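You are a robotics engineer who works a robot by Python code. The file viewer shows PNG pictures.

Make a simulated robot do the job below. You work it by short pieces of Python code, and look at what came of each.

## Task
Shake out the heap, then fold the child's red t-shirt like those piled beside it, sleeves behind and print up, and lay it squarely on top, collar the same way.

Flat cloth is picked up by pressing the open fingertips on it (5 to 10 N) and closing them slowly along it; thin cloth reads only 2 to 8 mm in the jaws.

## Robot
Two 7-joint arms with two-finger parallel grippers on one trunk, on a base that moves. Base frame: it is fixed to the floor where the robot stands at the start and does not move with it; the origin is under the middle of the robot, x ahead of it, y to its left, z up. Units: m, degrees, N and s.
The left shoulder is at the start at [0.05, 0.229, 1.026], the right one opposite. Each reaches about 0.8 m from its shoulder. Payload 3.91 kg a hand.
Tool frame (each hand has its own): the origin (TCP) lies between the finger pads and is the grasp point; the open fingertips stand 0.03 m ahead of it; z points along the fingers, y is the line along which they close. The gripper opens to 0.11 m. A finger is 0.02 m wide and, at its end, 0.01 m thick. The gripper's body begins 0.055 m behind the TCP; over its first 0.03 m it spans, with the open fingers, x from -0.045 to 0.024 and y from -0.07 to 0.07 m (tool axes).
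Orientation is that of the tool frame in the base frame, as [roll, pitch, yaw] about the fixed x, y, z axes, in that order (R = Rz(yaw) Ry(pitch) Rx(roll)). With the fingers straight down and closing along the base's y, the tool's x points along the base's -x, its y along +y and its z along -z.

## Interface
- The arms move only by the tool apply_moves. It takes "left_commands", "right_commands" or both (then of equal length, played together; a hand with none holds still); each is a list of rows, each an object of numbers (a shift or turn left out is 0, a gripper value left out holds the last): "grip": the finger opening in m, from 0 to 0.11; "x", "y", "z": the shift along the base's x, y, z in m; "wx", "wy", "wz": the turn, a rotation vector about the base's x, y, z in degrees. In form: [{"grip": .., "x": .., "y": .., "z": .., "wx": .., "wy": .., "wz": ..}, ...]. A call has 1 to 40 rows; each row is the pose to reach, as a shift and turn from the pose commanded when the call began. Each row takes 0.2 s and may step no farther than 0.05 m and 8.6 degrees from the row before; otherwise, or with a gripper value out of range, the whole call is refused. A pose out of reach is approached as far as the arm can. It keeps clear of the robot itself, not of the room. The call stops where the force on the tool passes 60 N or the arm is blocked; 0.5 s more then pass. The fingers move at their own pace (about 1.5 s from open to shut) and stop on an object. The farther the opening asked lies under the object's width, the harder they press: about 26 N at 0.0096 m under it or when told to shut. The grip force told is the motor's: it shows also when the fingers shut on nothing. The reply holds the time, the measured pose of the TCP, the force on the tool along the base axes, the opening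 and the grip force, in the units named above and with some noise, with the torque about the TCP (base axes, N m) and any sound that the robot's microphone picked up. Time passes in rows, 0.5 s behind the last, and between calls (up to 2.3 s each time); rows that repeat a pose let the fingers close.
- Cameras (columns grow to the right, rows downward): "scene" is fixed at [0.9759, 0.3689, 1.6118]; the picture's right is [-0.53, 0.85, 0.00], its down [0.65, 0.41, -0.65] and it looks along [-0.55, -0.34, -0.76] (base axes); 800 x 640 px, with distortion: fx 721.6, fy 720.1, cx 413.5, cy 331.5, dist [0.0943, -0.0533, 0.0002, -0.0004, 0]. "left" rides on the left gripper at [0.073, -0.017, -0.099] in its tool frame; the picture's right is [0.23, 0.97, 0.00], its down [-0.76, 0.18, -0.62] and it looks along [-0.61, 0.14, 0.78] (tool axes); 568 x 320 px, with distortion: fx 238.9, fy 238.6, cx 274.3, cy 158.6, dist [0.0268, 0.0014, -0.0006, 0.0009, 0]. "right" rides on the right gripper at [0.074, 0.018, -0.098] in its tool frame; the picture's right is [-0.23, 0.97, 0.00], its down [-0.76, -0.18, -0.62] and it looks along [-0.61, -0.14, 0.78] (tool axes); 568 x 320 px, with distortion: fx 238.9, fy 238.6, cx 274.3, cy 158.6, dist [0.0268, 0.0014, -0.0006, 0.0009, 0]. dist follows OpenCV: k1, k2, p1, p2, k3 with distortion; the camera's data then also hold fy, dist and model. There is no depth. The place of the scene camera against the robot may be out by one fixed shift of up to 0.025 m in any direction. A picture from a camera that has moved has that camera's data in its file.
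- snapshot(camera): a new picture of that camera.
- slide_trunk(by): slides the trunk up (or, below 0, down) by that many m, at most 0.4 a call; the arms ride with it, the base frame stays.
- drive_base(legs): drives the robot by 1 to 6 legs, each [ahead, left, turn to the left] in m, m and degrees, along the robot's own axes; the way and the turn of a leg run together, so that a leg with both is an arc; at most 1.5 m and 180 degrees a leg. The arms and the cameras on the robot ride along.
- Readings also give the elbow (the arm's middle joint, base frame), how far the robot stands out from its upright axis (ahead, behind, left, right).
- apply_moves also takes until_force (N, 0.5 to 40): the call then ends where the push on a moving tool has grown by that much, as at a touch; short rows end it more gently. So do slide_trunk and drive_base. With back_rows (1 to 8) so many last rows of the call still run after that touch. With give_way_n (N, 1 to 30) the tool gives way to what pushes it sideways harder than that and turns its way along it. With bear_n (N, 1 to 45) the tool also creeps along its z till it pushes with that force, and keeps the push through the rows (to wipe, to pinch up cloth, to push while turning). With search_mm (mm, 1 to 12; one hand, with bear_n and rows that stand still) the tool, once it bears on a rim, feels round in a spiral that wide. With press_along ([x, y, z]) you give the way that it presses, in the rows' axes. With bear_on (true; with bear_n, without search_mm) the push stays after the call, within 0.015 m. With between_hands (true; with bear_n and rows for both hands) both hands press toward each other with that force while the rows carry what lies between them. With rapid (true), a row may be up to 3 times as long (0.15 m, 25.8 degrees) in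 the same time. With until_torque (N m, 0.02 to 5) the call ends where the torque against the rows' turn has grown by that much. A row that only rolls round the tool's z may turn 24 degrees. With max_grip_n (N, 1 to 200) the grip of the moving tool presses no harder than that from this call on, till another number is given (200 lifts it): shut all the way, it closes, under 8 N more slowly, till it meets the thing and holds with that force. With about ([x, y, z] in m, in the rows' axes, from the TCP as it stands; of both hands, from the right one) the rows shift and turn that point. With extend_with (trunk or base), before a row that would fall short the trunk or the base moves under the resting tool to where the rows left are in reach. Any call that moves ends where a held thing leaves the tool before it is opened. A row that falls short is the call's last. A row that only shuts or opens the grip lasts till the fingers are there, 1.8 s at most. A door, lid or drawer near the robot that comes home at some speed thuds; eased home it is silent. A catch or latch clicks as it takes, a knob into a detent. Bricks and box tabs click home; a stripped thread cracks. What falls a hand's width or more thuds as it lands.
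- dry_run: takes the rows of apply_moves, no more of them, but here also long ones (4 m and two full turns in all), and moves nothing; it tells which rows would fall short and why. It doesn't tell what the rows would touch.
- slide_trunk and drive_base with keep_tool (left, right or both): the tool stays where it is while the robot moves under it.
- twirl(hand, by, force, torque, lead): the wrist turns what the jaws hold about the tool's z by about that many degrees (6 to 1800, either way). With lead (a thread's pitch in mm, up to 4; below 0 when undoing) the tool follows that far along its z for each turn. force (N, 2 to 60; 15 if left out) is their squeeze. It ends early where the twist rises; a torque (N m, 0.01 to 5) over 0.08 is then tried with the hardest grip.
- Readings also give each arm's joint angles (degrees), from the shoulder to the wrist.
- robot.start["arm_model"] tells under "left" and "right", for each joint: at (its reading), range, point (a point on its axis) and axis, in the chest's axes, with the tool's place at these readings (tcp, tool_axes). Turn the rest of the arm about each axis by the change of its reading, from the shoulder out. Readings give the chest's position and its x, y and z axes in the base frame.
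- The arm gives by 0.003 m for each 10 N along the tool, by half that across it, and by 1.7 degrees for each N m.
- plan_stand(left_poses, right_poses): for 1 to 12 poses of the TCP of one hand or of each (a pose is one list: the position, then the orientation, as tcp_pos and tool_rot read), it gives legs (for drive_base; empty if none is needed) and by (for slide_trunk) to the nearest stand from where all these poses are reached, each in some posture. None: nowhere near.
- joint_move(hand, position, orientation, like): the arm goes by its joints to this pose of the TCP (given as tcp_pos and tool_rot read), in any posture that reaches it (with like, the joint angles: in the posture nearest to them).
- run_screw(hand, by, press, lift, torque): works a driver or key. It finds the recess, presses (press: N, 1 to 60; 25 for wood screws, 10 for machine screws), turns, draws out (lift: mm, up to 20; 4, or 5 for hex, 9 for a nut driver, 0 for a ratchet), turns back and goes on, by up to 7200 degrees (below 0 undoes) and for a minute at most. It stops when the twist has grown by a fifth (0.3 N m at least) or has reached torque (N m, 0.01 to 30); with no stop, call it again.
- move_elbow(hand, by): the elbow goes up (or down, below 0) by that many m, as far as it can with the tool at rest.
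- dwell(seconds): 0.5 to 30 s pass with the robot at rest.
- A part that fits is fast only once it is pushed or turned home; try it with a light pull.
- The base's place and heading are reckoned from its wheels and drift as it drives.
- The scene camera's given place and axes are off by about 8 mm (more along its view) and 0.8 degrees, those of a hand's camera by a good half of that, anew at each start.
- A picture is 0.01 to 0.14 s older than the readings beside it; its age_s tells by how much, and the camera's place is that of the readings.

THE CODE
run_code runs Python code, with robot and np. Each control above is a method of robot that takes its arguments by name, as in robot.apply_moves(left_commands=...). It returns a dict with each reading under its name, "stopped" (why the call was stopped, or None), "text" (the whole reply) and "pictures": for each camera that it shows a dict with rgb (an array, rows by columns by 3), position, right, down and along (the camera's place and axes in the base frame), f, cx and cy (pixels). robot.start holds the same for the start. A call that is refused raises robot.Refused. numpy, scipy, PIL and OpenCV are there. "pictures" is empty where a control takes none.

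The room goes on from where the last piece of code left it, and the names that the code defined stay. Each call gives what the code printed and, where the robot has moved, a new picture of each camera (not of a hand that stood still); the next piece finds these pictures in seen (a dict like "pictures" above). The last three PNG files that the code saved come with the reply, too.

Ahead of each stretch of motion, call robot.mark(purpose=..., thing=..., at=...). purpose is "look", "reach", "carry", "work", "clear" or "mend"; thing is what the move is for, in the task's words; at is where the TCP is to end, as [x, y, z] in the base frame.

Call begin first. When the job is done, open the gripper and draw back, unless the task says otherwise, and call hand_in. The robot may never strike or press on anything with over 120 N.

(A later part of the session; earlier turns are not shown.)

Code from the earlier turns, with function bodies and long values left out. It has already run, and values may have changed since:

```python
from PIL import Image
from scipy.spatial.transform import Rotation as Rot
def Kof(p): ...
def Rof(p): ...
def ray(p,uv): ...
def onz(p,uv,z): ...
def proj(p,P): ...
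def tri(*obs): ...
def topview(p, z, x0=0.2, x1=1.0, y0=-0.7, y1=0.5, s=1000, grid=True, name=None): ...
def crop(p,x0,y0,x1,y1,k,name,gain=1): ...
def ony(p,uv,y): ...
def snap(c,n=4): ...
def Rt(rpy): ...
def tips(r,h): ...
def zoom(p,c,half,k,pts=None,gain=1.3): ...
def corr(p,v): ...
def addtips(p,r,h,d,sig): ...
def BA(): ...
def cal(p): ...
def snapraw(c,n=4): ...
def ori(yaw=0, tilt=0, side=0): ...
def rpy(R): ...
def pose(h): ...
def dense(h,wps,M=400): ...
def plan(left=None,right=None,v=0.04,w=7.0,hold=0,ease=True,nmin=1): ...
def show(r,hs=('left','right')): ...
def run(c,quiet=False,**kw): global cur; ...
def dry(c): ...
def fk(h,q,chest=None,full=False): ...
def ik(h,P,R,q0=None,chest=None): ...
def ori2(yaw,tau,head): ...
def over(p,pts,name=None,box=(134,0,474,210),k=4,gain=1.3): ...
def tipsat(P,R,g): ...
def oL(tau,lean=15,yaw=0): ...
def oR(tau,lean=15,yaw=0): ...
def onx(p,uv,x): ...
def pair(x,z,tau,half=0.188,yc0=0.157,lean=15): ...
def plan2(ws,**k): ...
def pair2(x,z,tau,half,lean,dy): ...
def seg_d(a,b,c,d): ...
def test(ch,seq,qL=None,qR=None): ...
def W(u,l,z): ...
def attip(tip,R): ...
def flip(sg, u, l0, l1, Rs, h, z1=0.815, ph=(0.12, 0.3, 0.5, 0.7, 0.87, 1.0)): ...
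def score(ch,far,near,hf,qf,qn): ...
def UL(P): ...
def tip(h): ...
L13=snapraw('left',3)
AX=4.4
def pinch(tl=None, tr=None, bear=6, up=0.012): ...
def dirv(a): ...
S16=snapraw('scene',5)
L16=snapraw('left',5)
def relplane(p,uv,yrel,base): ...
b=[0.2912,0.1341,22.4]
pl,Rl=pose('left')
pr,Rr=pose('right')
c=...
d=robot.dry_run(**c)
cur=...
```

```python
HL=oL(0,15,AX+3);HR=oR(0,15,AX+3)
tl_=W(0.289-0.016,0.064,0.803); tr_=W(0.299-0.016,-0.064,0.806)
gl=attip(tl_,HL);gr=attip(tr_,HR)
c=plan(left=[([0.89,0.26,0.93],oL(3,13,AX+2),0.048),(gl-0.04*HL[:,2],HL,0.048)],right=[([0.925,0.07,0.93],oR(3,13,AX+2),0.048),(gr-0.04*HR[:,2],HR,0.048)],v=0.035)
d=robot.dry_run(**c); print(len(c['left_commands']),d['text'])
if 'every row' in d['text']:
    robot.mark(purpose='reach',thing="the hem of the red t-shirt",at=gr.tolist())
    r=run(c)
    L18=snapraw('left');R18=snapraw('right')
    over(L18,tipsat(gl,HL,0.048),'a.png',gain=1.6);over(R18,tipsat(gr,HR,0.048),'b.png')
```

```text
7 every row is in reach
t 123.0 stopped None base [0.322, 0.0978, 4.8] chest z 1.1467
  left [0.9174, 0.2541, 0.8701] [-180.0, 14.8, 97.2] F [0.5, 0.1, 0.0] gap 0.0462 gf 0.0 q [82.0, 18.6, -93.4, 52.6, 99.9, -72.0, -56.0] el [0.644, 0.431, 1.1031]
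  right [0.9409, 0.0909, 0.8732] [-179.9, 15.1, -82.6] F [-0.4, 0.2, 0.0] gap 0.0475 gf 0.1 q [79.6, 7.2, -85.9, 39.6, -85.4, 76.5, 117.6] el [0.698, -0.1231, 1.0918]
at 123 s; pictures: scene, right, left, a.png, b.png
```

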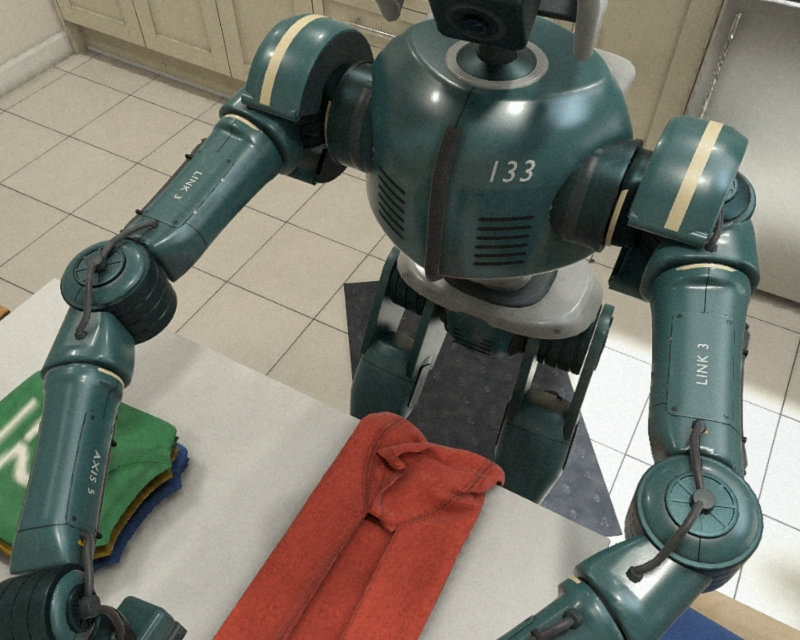

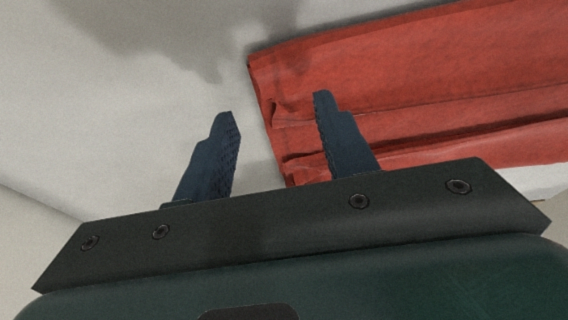

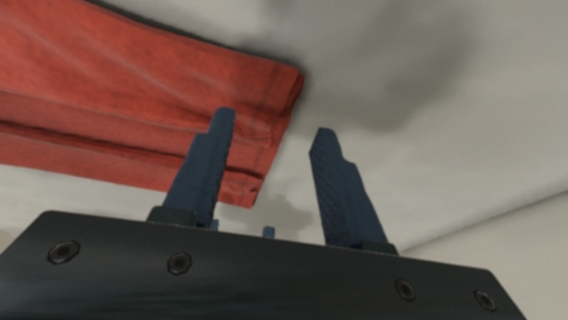

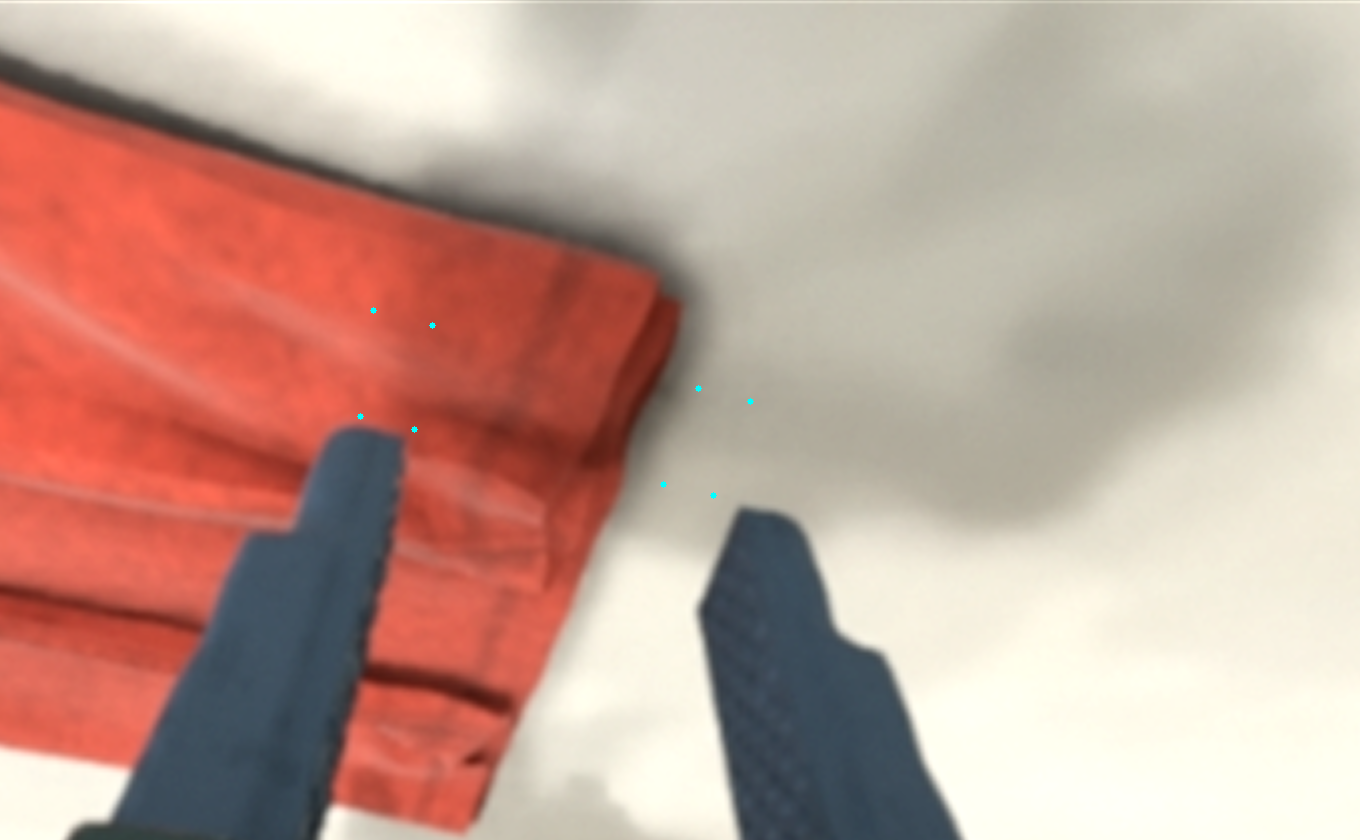

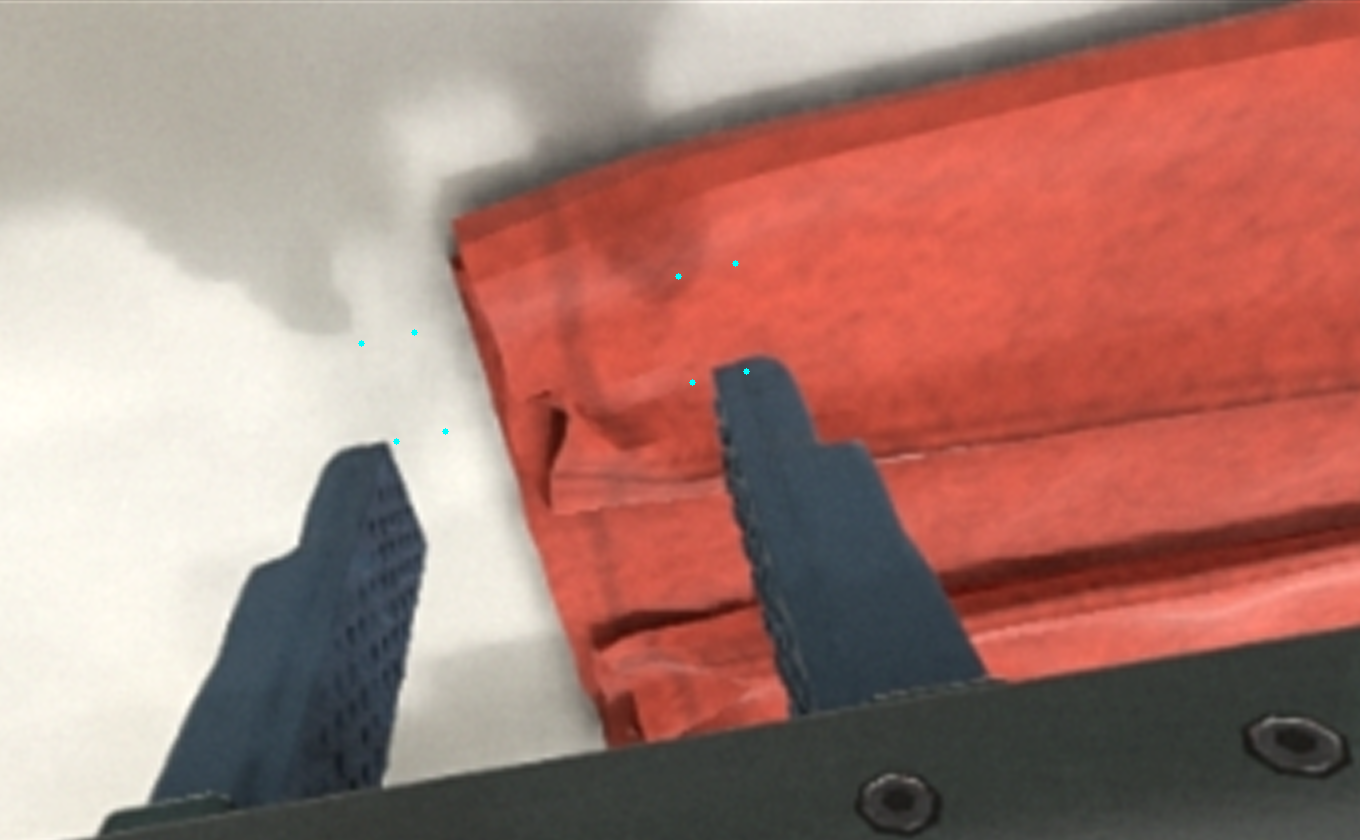

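```python
HL=oL(-3,15,AX+3);HR=oR(-3,15,AX+3)
tl_=W(0.289-0.018,0.066,0.804); tr_=W(0.299-0.018,-0.066,0.807)
d=robot.dry_run(**plan(left=[(attip(tl_,HL),HL)],right=[(attip(tr_,HR),HR)],v=0.02)); print(d['text'])
if 'every row' in d['text']:
    robot.mark(purpose='reach',thing="the hem of the red t-shirt",at=attip(tr_,HR).tolist())
    r=pinch((tl_,HL,0.048,[0,0]),(tr_,HR,0.048,[0,0]),bear=7,up=0.011)
    print(UL(tip('left')),UL(tip('right')))
    L19=snapraw('left');R19=snapraw('right')
    over(L19,[],'a.png',gain=1.6);over(R19,[],'b.png')
```

```text
every row is in reach
t 133.2 stopped None base [0.322, 0.0978, 4.8] chest z 1.1466
  left [0.9176, 0.2427, 0.8314] [-177.2, 15.5, 98.1] F [1.1, -0.9, 7.3] gap 0.0045 gf 26.1 q [77.4, 13.2, -91.9, 42.8, 100.3, -72.1, -60.6] el [0.6479, 0.403, 1.0791]
  right [0.9389, 0.1012, 0.8341] [176.5, 15.1, -83.2] F [-1.7, 0.9, 8.2] gap 0.0085 gf 6.2 q [76.5, -3.3, -85.5, 19.6, -83.8, 77.4, 107.6] el [0.6881, -0.0671, 1.0761]
[0.2709 0.063  0.8025] [ 0.2801 -0.0639  0.8052]
at 133 s; pictures: scene, right, left, a.png, b.png
```

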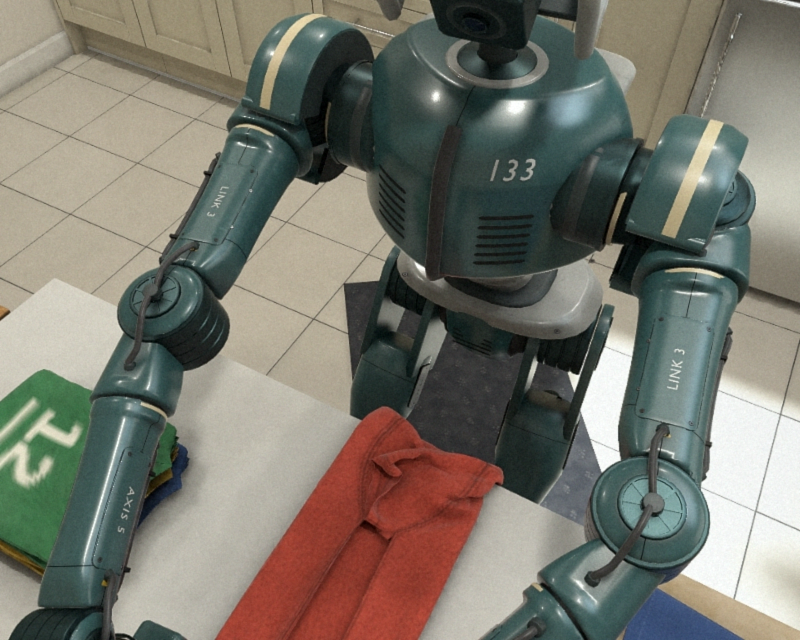

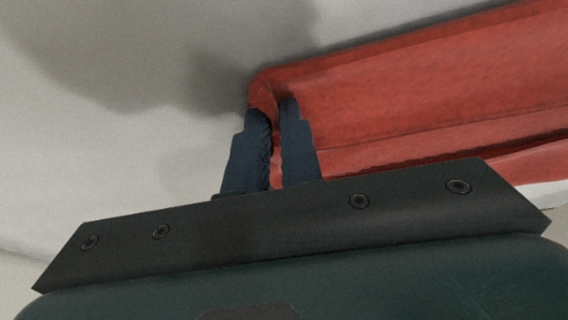

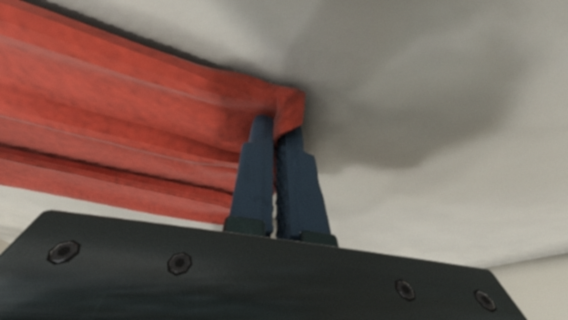

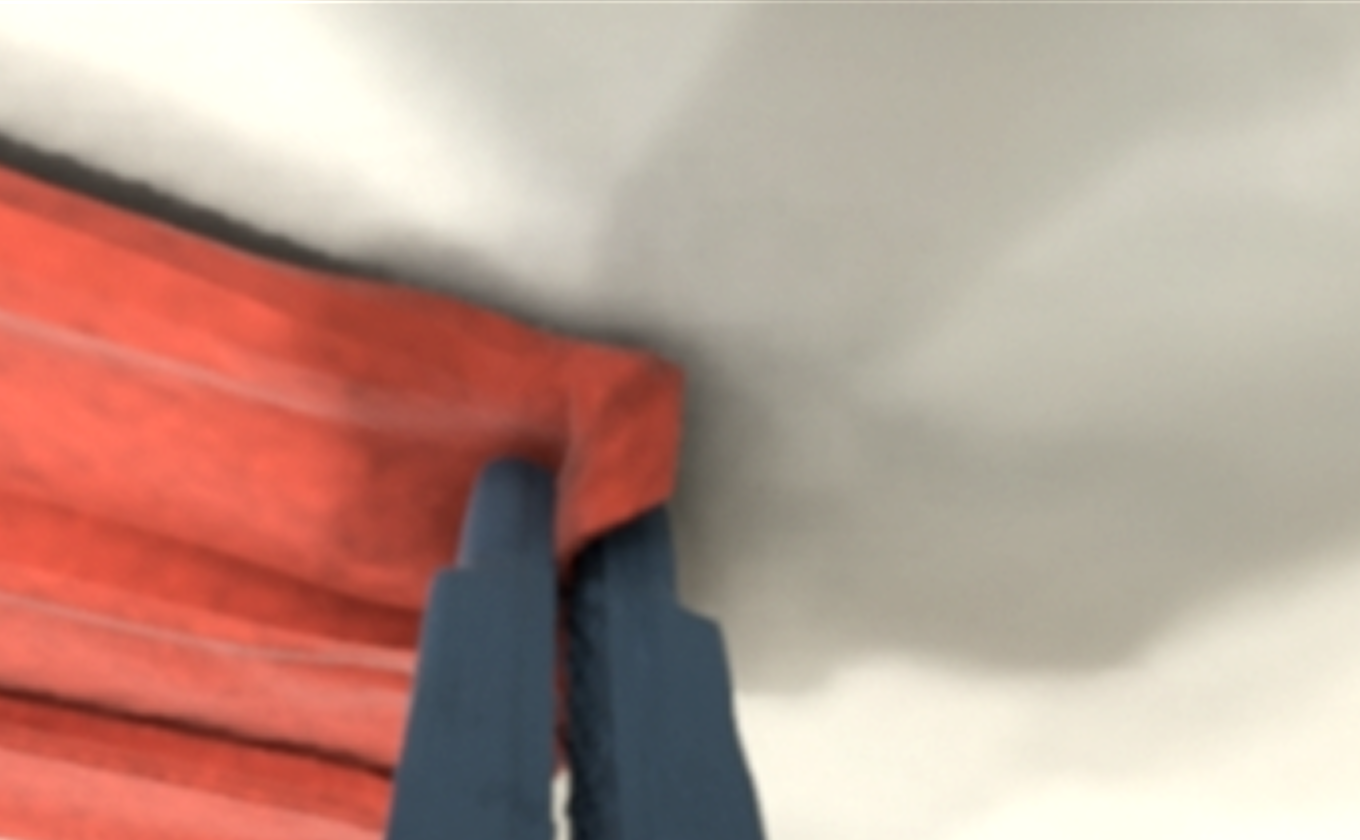

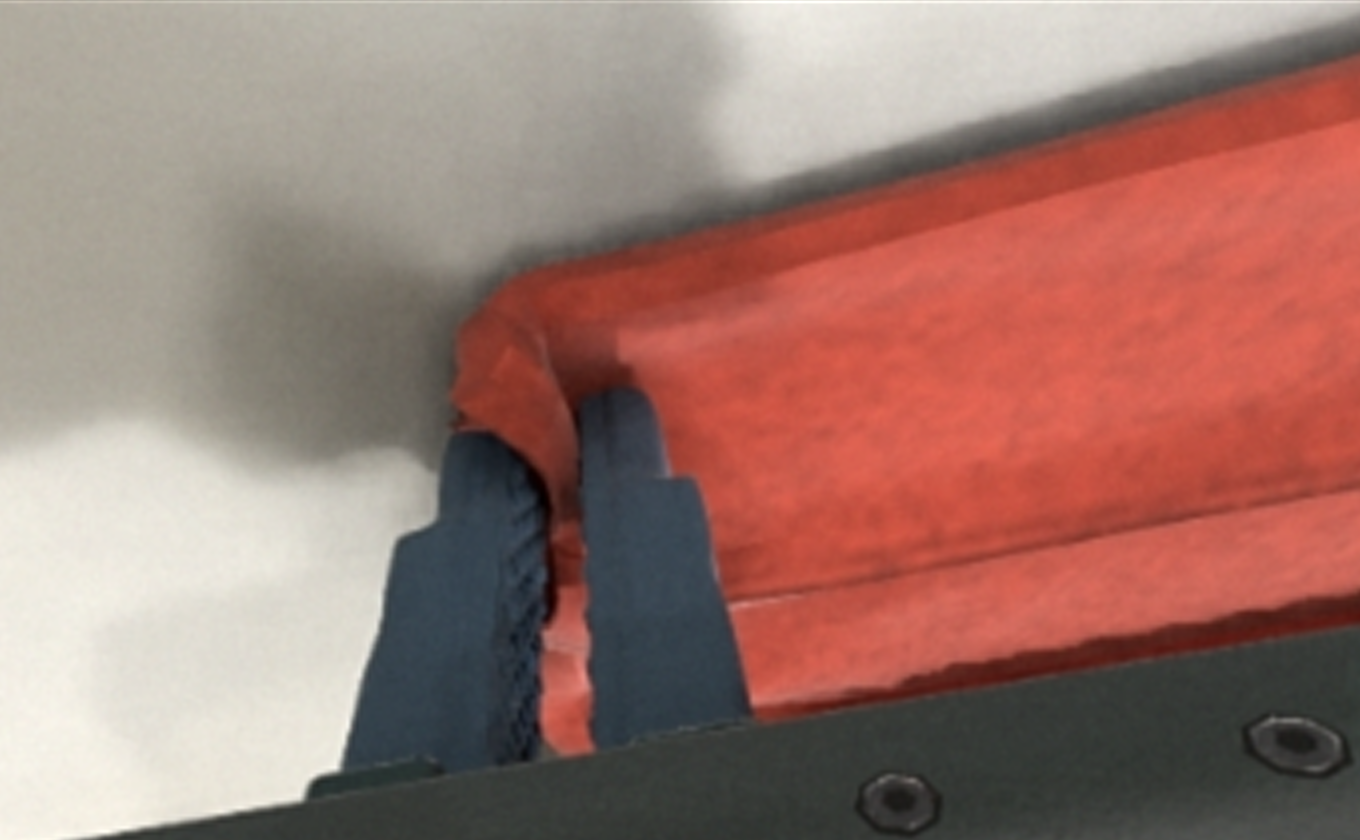

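```python
robot.mark(purpose='work',thing="fold the red t-shirt's hem up to its collar",at=W(0.295,-0.064,0.85).tolist())
rows=[dict(z=0.003,grip=0.0)]*3
r=run({'left_commands':rows,'right_commands':rows})
HL2=oL(14,15,AX+2);HR2=oR(14,15,AX+2)
c=plan(left=[(attip(W(0.289,0.064,0.828),HL2),HL2,0.0)],right=[(attip(W(0.295,-0.065,0.831),HR2),HR2,0.0)],v=0.008,w=4)
d=robot.dry_run(**c); print(len(c['left_commands']),d['text'])
if 'every row' in d['text'] and r['right_grip_force']>8:
    r=run(c)
    S20=snapraw('scene',4);L20=snapraw('left');R20=snapraw('right')
    crop(S20,300,390,540,600,5,'a.png',1.6)
    topview(cal(S20),0.808,0.45,0.85,0.0,0.35,2500,name='b.png')
```

```text
t 133.9 stopped None base [0.322, 0.0978, 4.8] chest z 1.1465
  left [0.9181, 0.2426, 0.8319] [-177.0, 15.3, 98.2] F [0.4, -0.1, 3.6] gap 0.0043 gf 26.2 q [77.5, 13.1, -91.9, 42.8, 100.2, -72.3, -60.5] el [0.649, 0.4029, 1.0791]
  right [0.9388, 0.1014, 0.8346] [176.5, 15.0, -83.3] F [-1.0, 0.3, 3.8] gap 0.0083 gf 4.8 q [76.6, -2.8, -85.6, 20.7, -83.9, 77.5, 108.2] el [0.6889, -0.069, 1.076]
6 every row is in reach
at 134 s; pictures: scene
```

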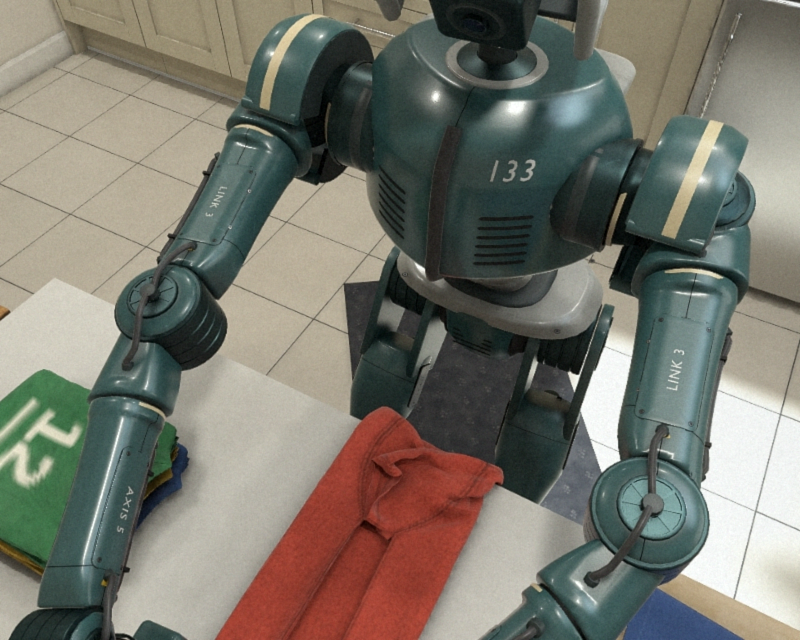

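```python
r=run({'right_commands':[dict(grip=0.0)]*2},max_grip_n=22)
```

```text
t 134.7 stopped None base [0.322, 0.0978, 4.8] chest z 1.1466
  right [0.9394, 0.1018, 0.8348] [176.8, 14.8, -83.5] F [-0.5, 0.8, 3.6] gap 0.0046 gf 25.6 q [76.6, -2.5, -85.8, 21.6, -84.1, 77.1, 109.0] el [0.689, -0.0712, 1.077]
at 135 s; pictures: scene, right
```

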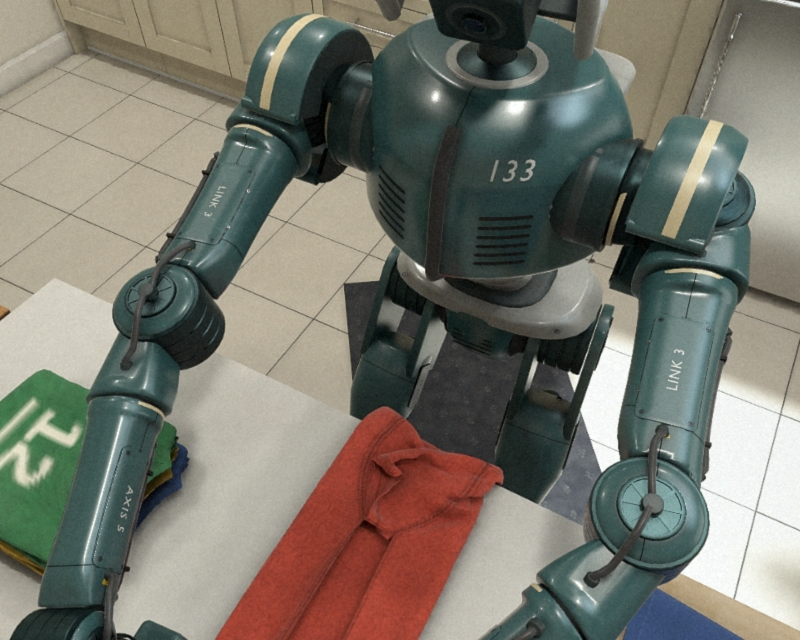

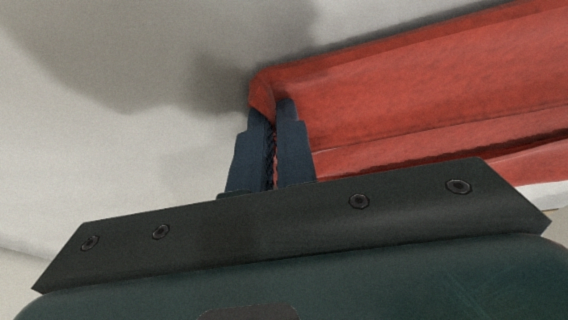

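```python
robot.mark(purpose='work',thing="fold the red t-shirt's hem up to its collar",at=W(0.295,-0.064,0.85).tolist())
c=plan(left=[(attip(W(0.291,0.064,0.828),HL2),HL2,0.0)],right=[(attip(W(0.297,-0.065,0.831),HR2),HR2,0.0)],v=0.008,w=4)
d=robot.dry_run(**c); print(len(c['left_commands']),d['text'])
if 'every row' in d['text']:
    r=run(c)
    S20=snapraw('scene',4);L20=snapraw('left');R20=snapraw('right')
    crop(S20,300,390,540,600,5,'a.png',1.6)
    topview(cal(S20),0.808,0.45,0.85,0.0,0.35,2500,name='b.png')
```

```text
6 every row is in reach
t 136.4 stopped None base [0.322, 0.0978, 4.8] chest z 1.1465
  left [0.9284, 0.2443, 0.8537] [165.6, 14.5, 92.8] F [-0.3, -0.3, -0.2] gap 0.0042 gf 26.0 q [80.0, 22.7, -94.7, 64.3, 86.8, -58.1, -48.2] el [0.6341, 0.4521, 1.0938]
  right [0.9471, 0.1001, 0.858] [-165.5, 14.6, -79.7] F [-0.5, 0.1, -0.1] gap 0.0043 gf 24.7 q [78.2, 14.1, -90.0, 56.6, -95.4, 61.0, 128.5] el [0.6951, -0.16, 1.0838]
at 137 s; pictures: scene, right, left, a.png, b.png
```

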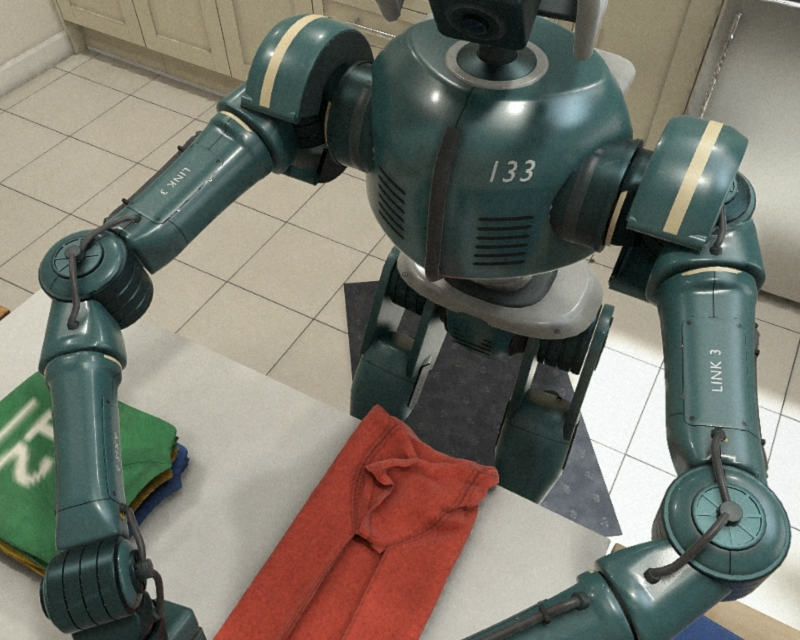

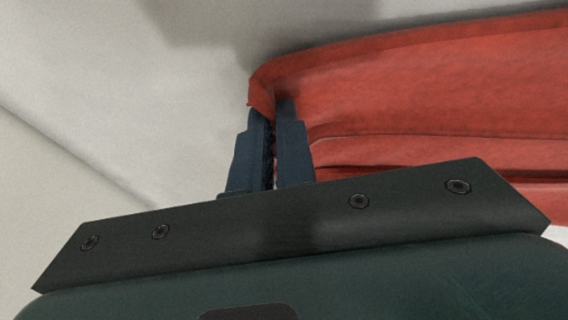

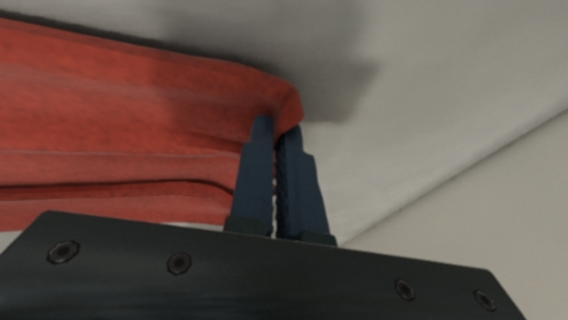

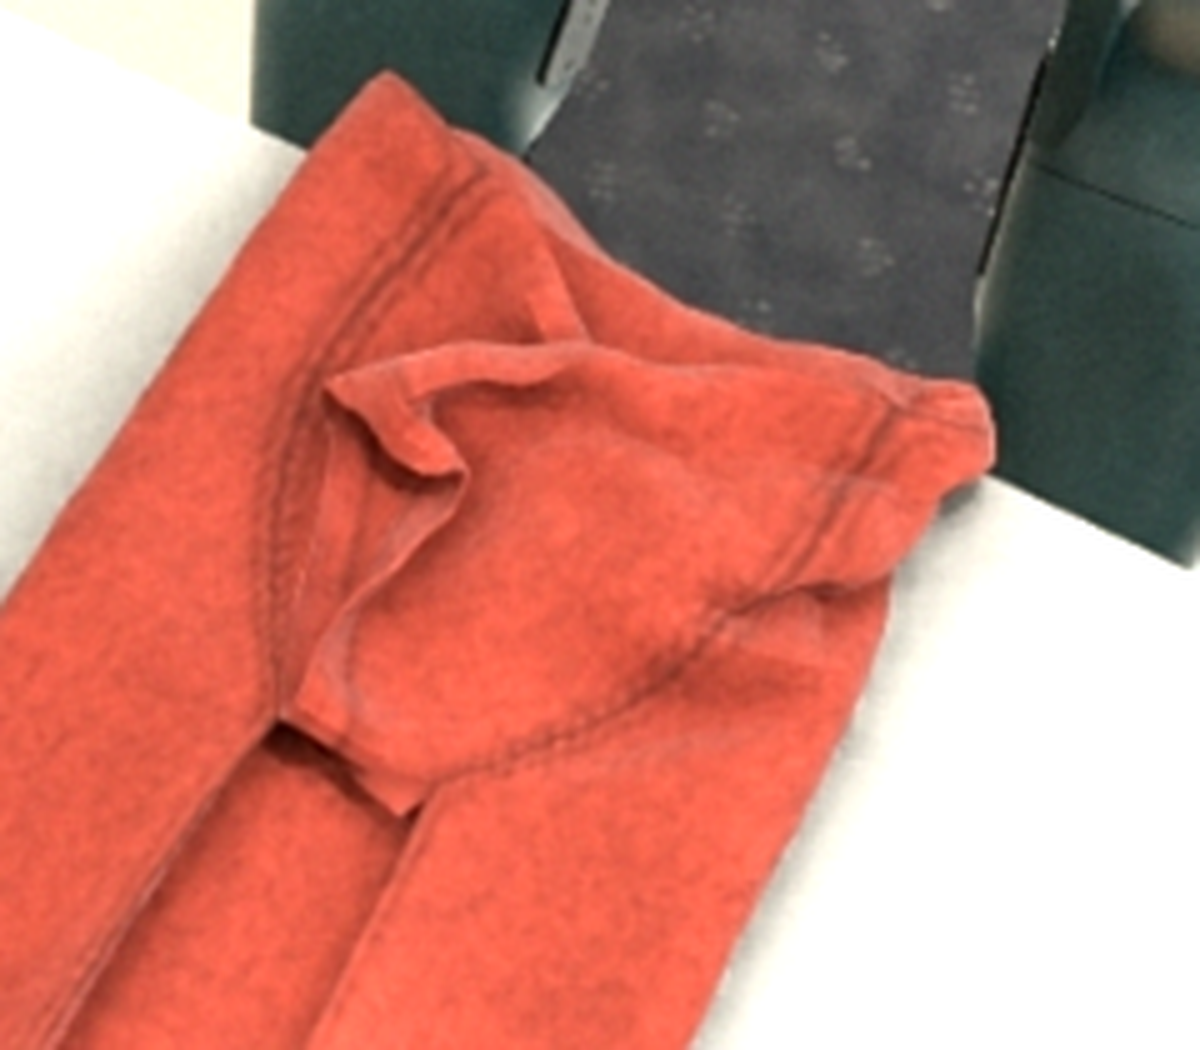

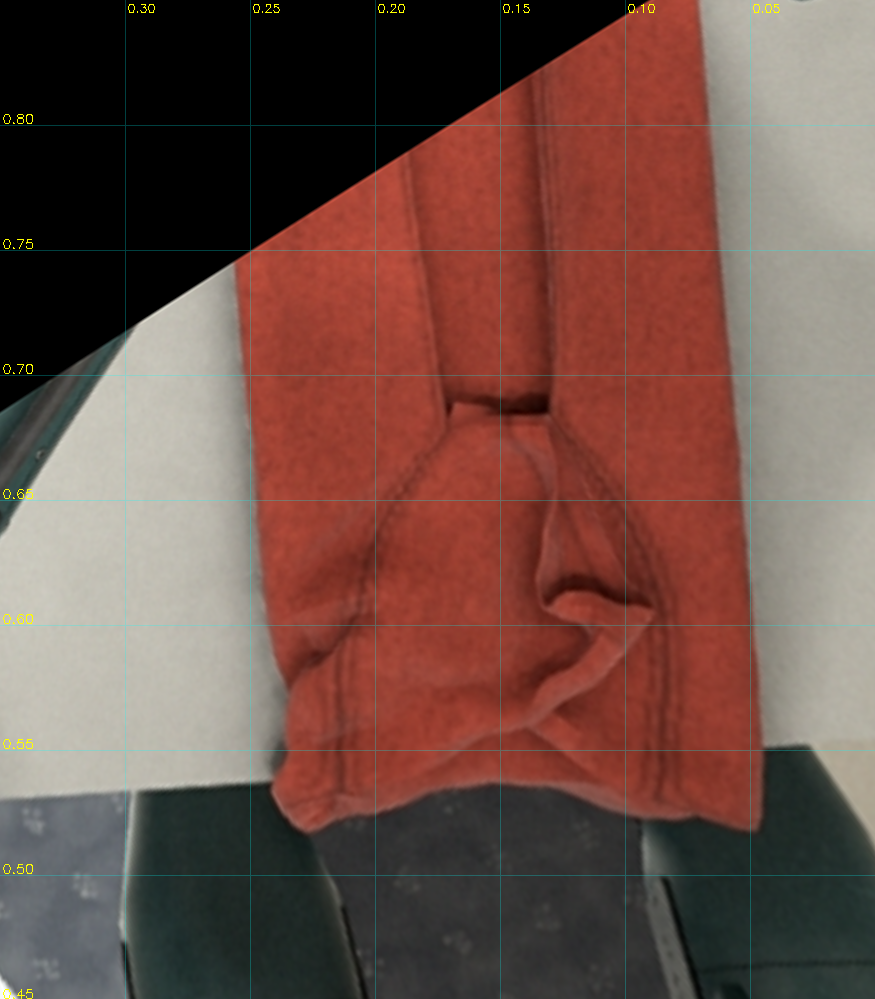

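```python
def hem(u,z,tau,du=0.0,l=0.0645,lean=15):
    A=oL(tau,lean,AX);B=oR(tau,lean,AX)
    return (attip(W(u-du,l,z),A),A,0.0),(attip(W(u+du,-l,z+0.003),B),B,0.0)
c=plan2([hem(0.275,0.87,14,0.003),hem(0.24,0.92,15,0.002),hem(0.19,0.955,16,0.002)],v=0.025)
d=robot.dry_run(**c); print(len(c['left_commands']),d['text'])
if 'every row' in d['text']:
    robot.mark(purpose='work',thing="fold the red t-shirt's hem up to its collar",at=hem(-0.1,0.84,30)[1][0].tolist())
    r=run(c)
    r=robot.drive_base(legs=[[-0.20,0,0]]); cur={**cur,**r}; show(r)
    print(UL(tip('left')),UL(tip('right')))
```

```text
8 every row is in reach
t 138.6 stopped None base [0.322, 0.0978, 4.8] chest z 1.1459
  left [0.8257, 0.2368, 0.9827] [163.7, 14.5, 90.2] F [0.2, 0.0, 0.0] gap 0.0041 gf 26.1 q [94.8, 38.4, -93.8, 100.8, 86.8, -67.8, -28.8] el [0.594, 0.5241, 1.1659]
  right [0.8409, 0.092, 0.985] [-163.7, 14.4, -81.7] F [0.2, -0.1, -0.1] gap 0.0043 gf 24.9 q [91.1, 29.2, -88.6, 96.4, -97.7, 72.0, 157.0] el [0.6829, -0.2391, 1.152]
t 140.5 stopped None base [0.1236, 0.0771, 4.9] chest z 1.1457
  left [0.6285, 0.2208, 0.9829] [163.6, 14.5, 90.2] F [-0.2, 0.1, -0.1] gap 0.0041 gf 26.3 q [94.8, 38.4, -93.8, 100.7, 86.8, -67.8, -28.9] el [0.396, 0.508, 1.1661]
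  right [0.6438, 0.076, 0.9852] [-163.6, 14.4, -81.6] F [0.0, 0.3, -0.1] gap 0.0043 gf 24.9 q [91.1, 29.1, -88.6, 96.3, -97.7, 72.0, 156.9] el [0.4858, -0.2561, 1.1519]
[-0.0102  0.0636  0.955 ] [-0.006  -0.0664  0.9573]
at 141 s; pictures: scene, right, left
```

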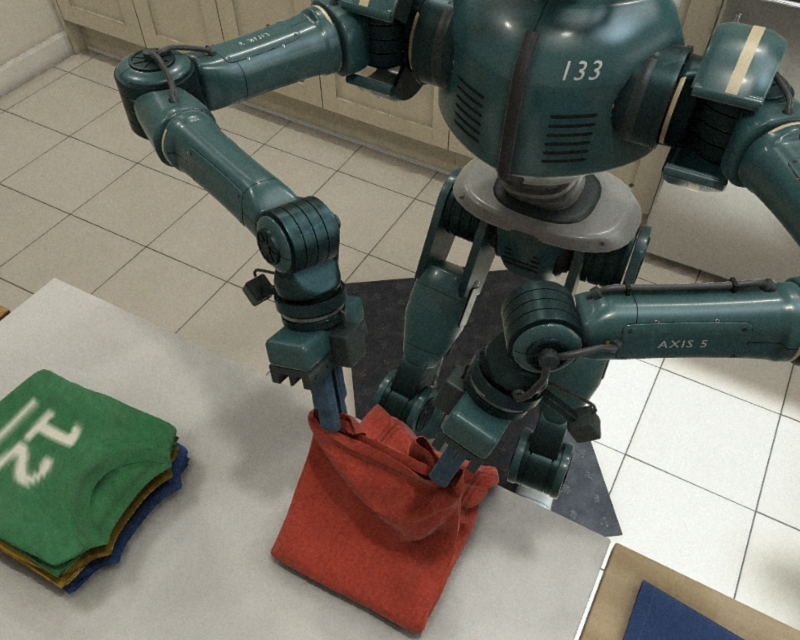

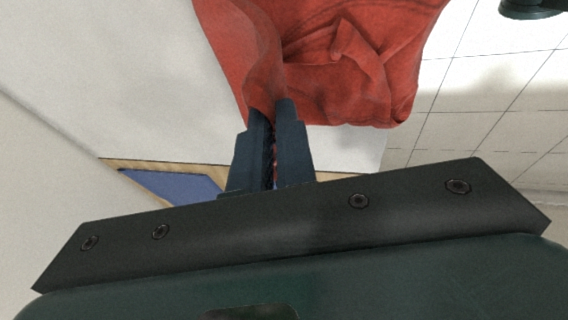

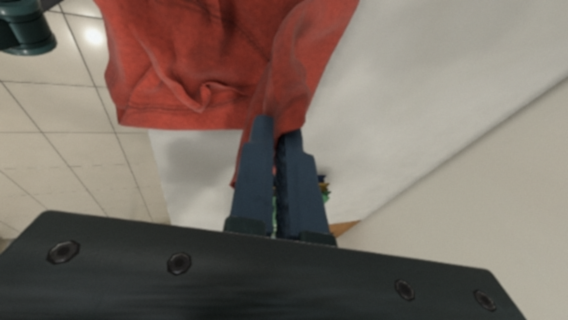

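```python
S21=snapraw('scene',5);L21=snapraw('left');R21=snapraw('right')
crop(S21,260,380,520,640,4.5,'a.png',1.7); crop(R21,170,0,470,200,4.5,'b.png',1.6); crop(L21,80,0,380,200,4.5,'c.png',1.8)
```

```text
at 141 s; pictures: a.png, b.png, c.png
```

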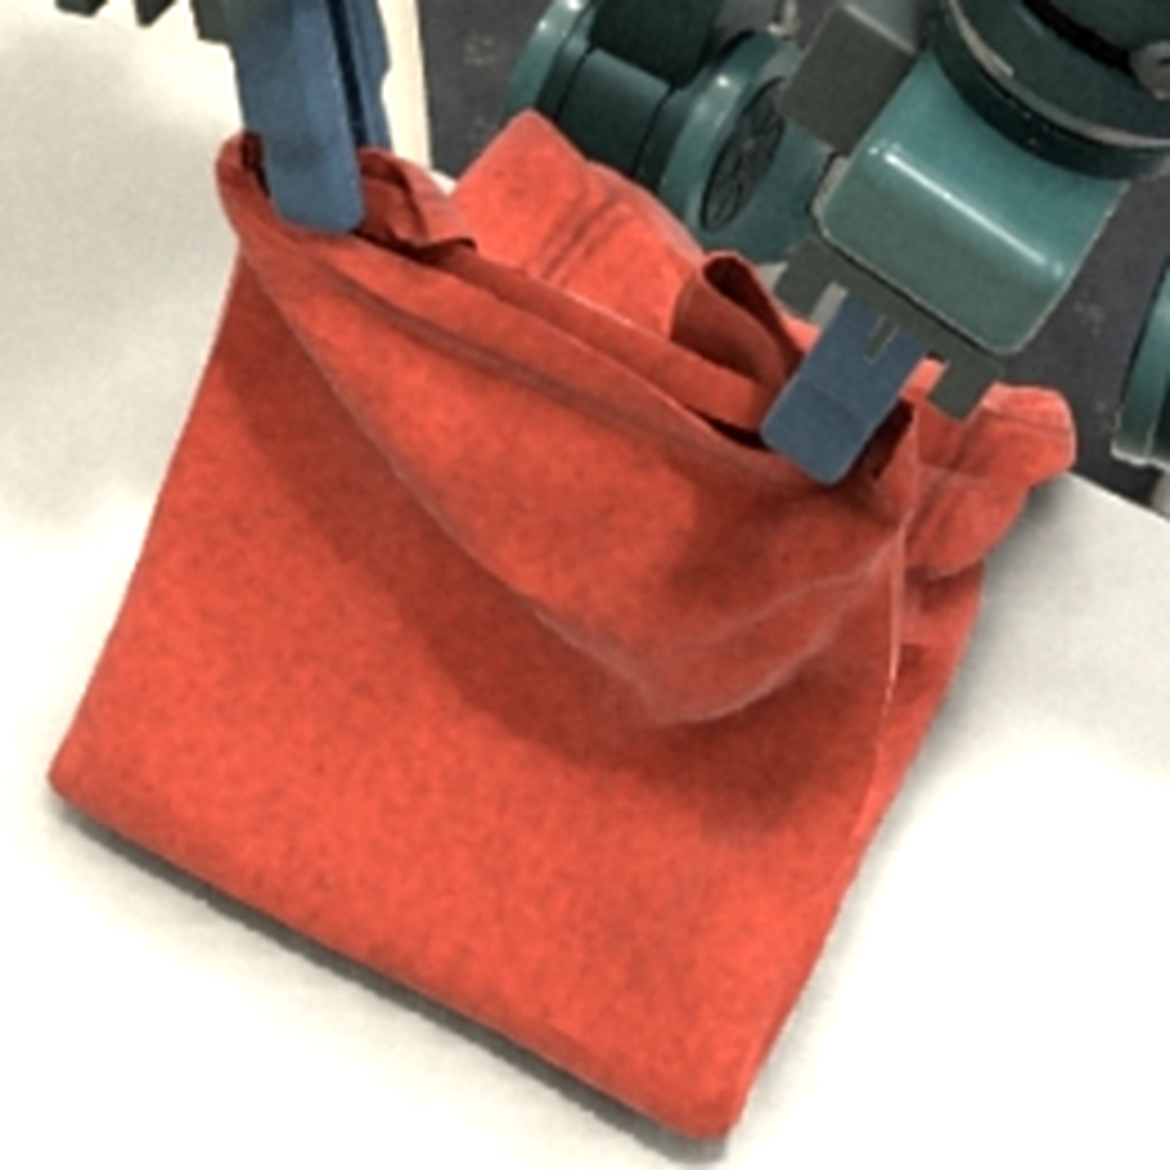

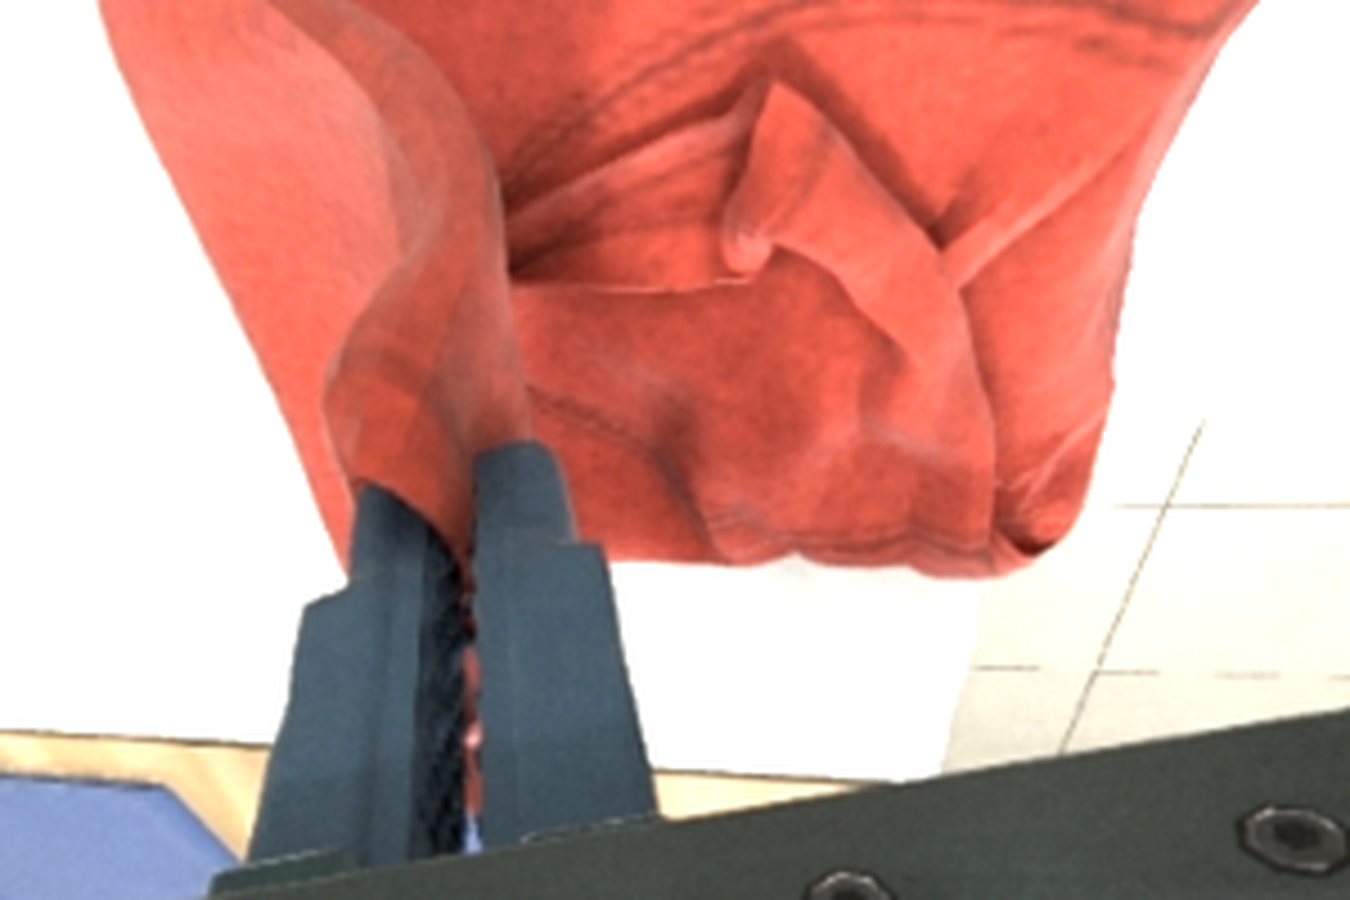

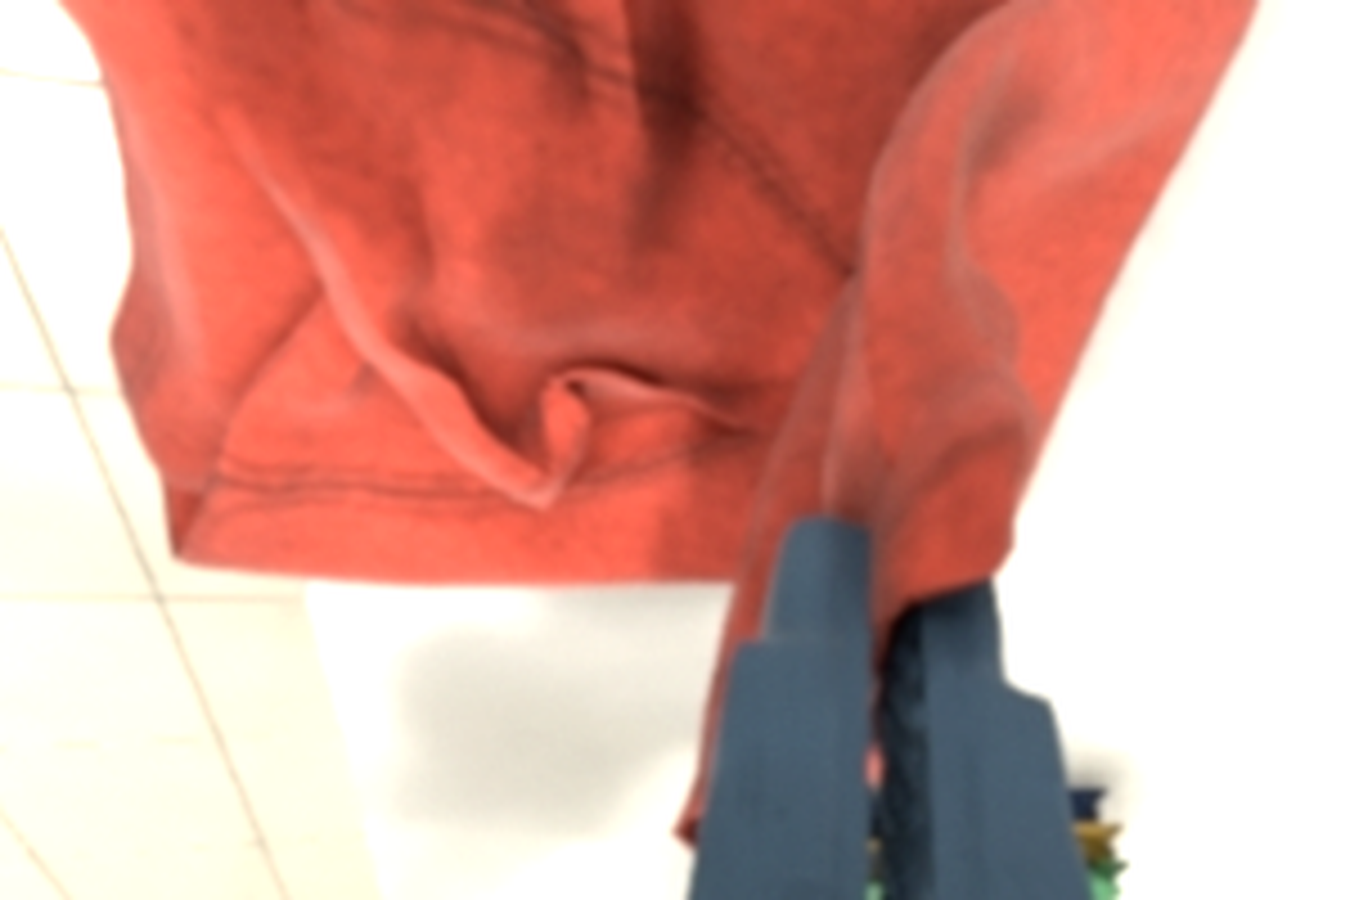

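```python
c=plan2([hem(-0.06,0.915,24,0.0,l=0.067),hem(-0.097,0.868,32,-0.001,l=0.068),hem(-0.114,0.830,38,-0.001,l=0.068)],v=0.02)
d=robot.dry_run(**c); print(len(c['left_commands']),d['text'])
if 'every row' in d['text']:
    r=run(c); print(UL(tip('left')),UL(tip('right')))
    S22=snapraw('scene',4);L22=snapraw('left');R22=snapraw('right')
    crop(S22,260,380,520,640,4.5,'a.png',1.7)
    topview(cal(S22),0.812,0.45,0.85,0.0,0.35,2500,name='b.png')
```

```text
10 every row is in reach
t 143.7 stopped None base [0.1224, 0.0814, 5.1] chest z 1.1457
  left [0.5155, 0.216, 0.8531] [141.4, 11.7, 85.0] F [-0.1, -0.8, 0.3] gap 0.0041 gf 25.8 q [74.0, 47.2, -107.1, 131.0, 21.5, -63.5, 7.8] el [0.352, 0.542, 1.078]
  right [0.5261, 0.0653, 0.8559] [-141.1, 11.7, -76.2] F [0.1, 0.6, -0.3] gap 0.0042 gf 24.0 q [47.8, 35.2, -79.4, 127.3, -162.2, 79.3, 172.2] el [0.406, -0.2911, 0.9711]
[-0.1134  0.0675  0.8301] [-0.1143 -0.068   0.833 ]
at 144 s; pictures: scene, right, left, a.png, b.png
```

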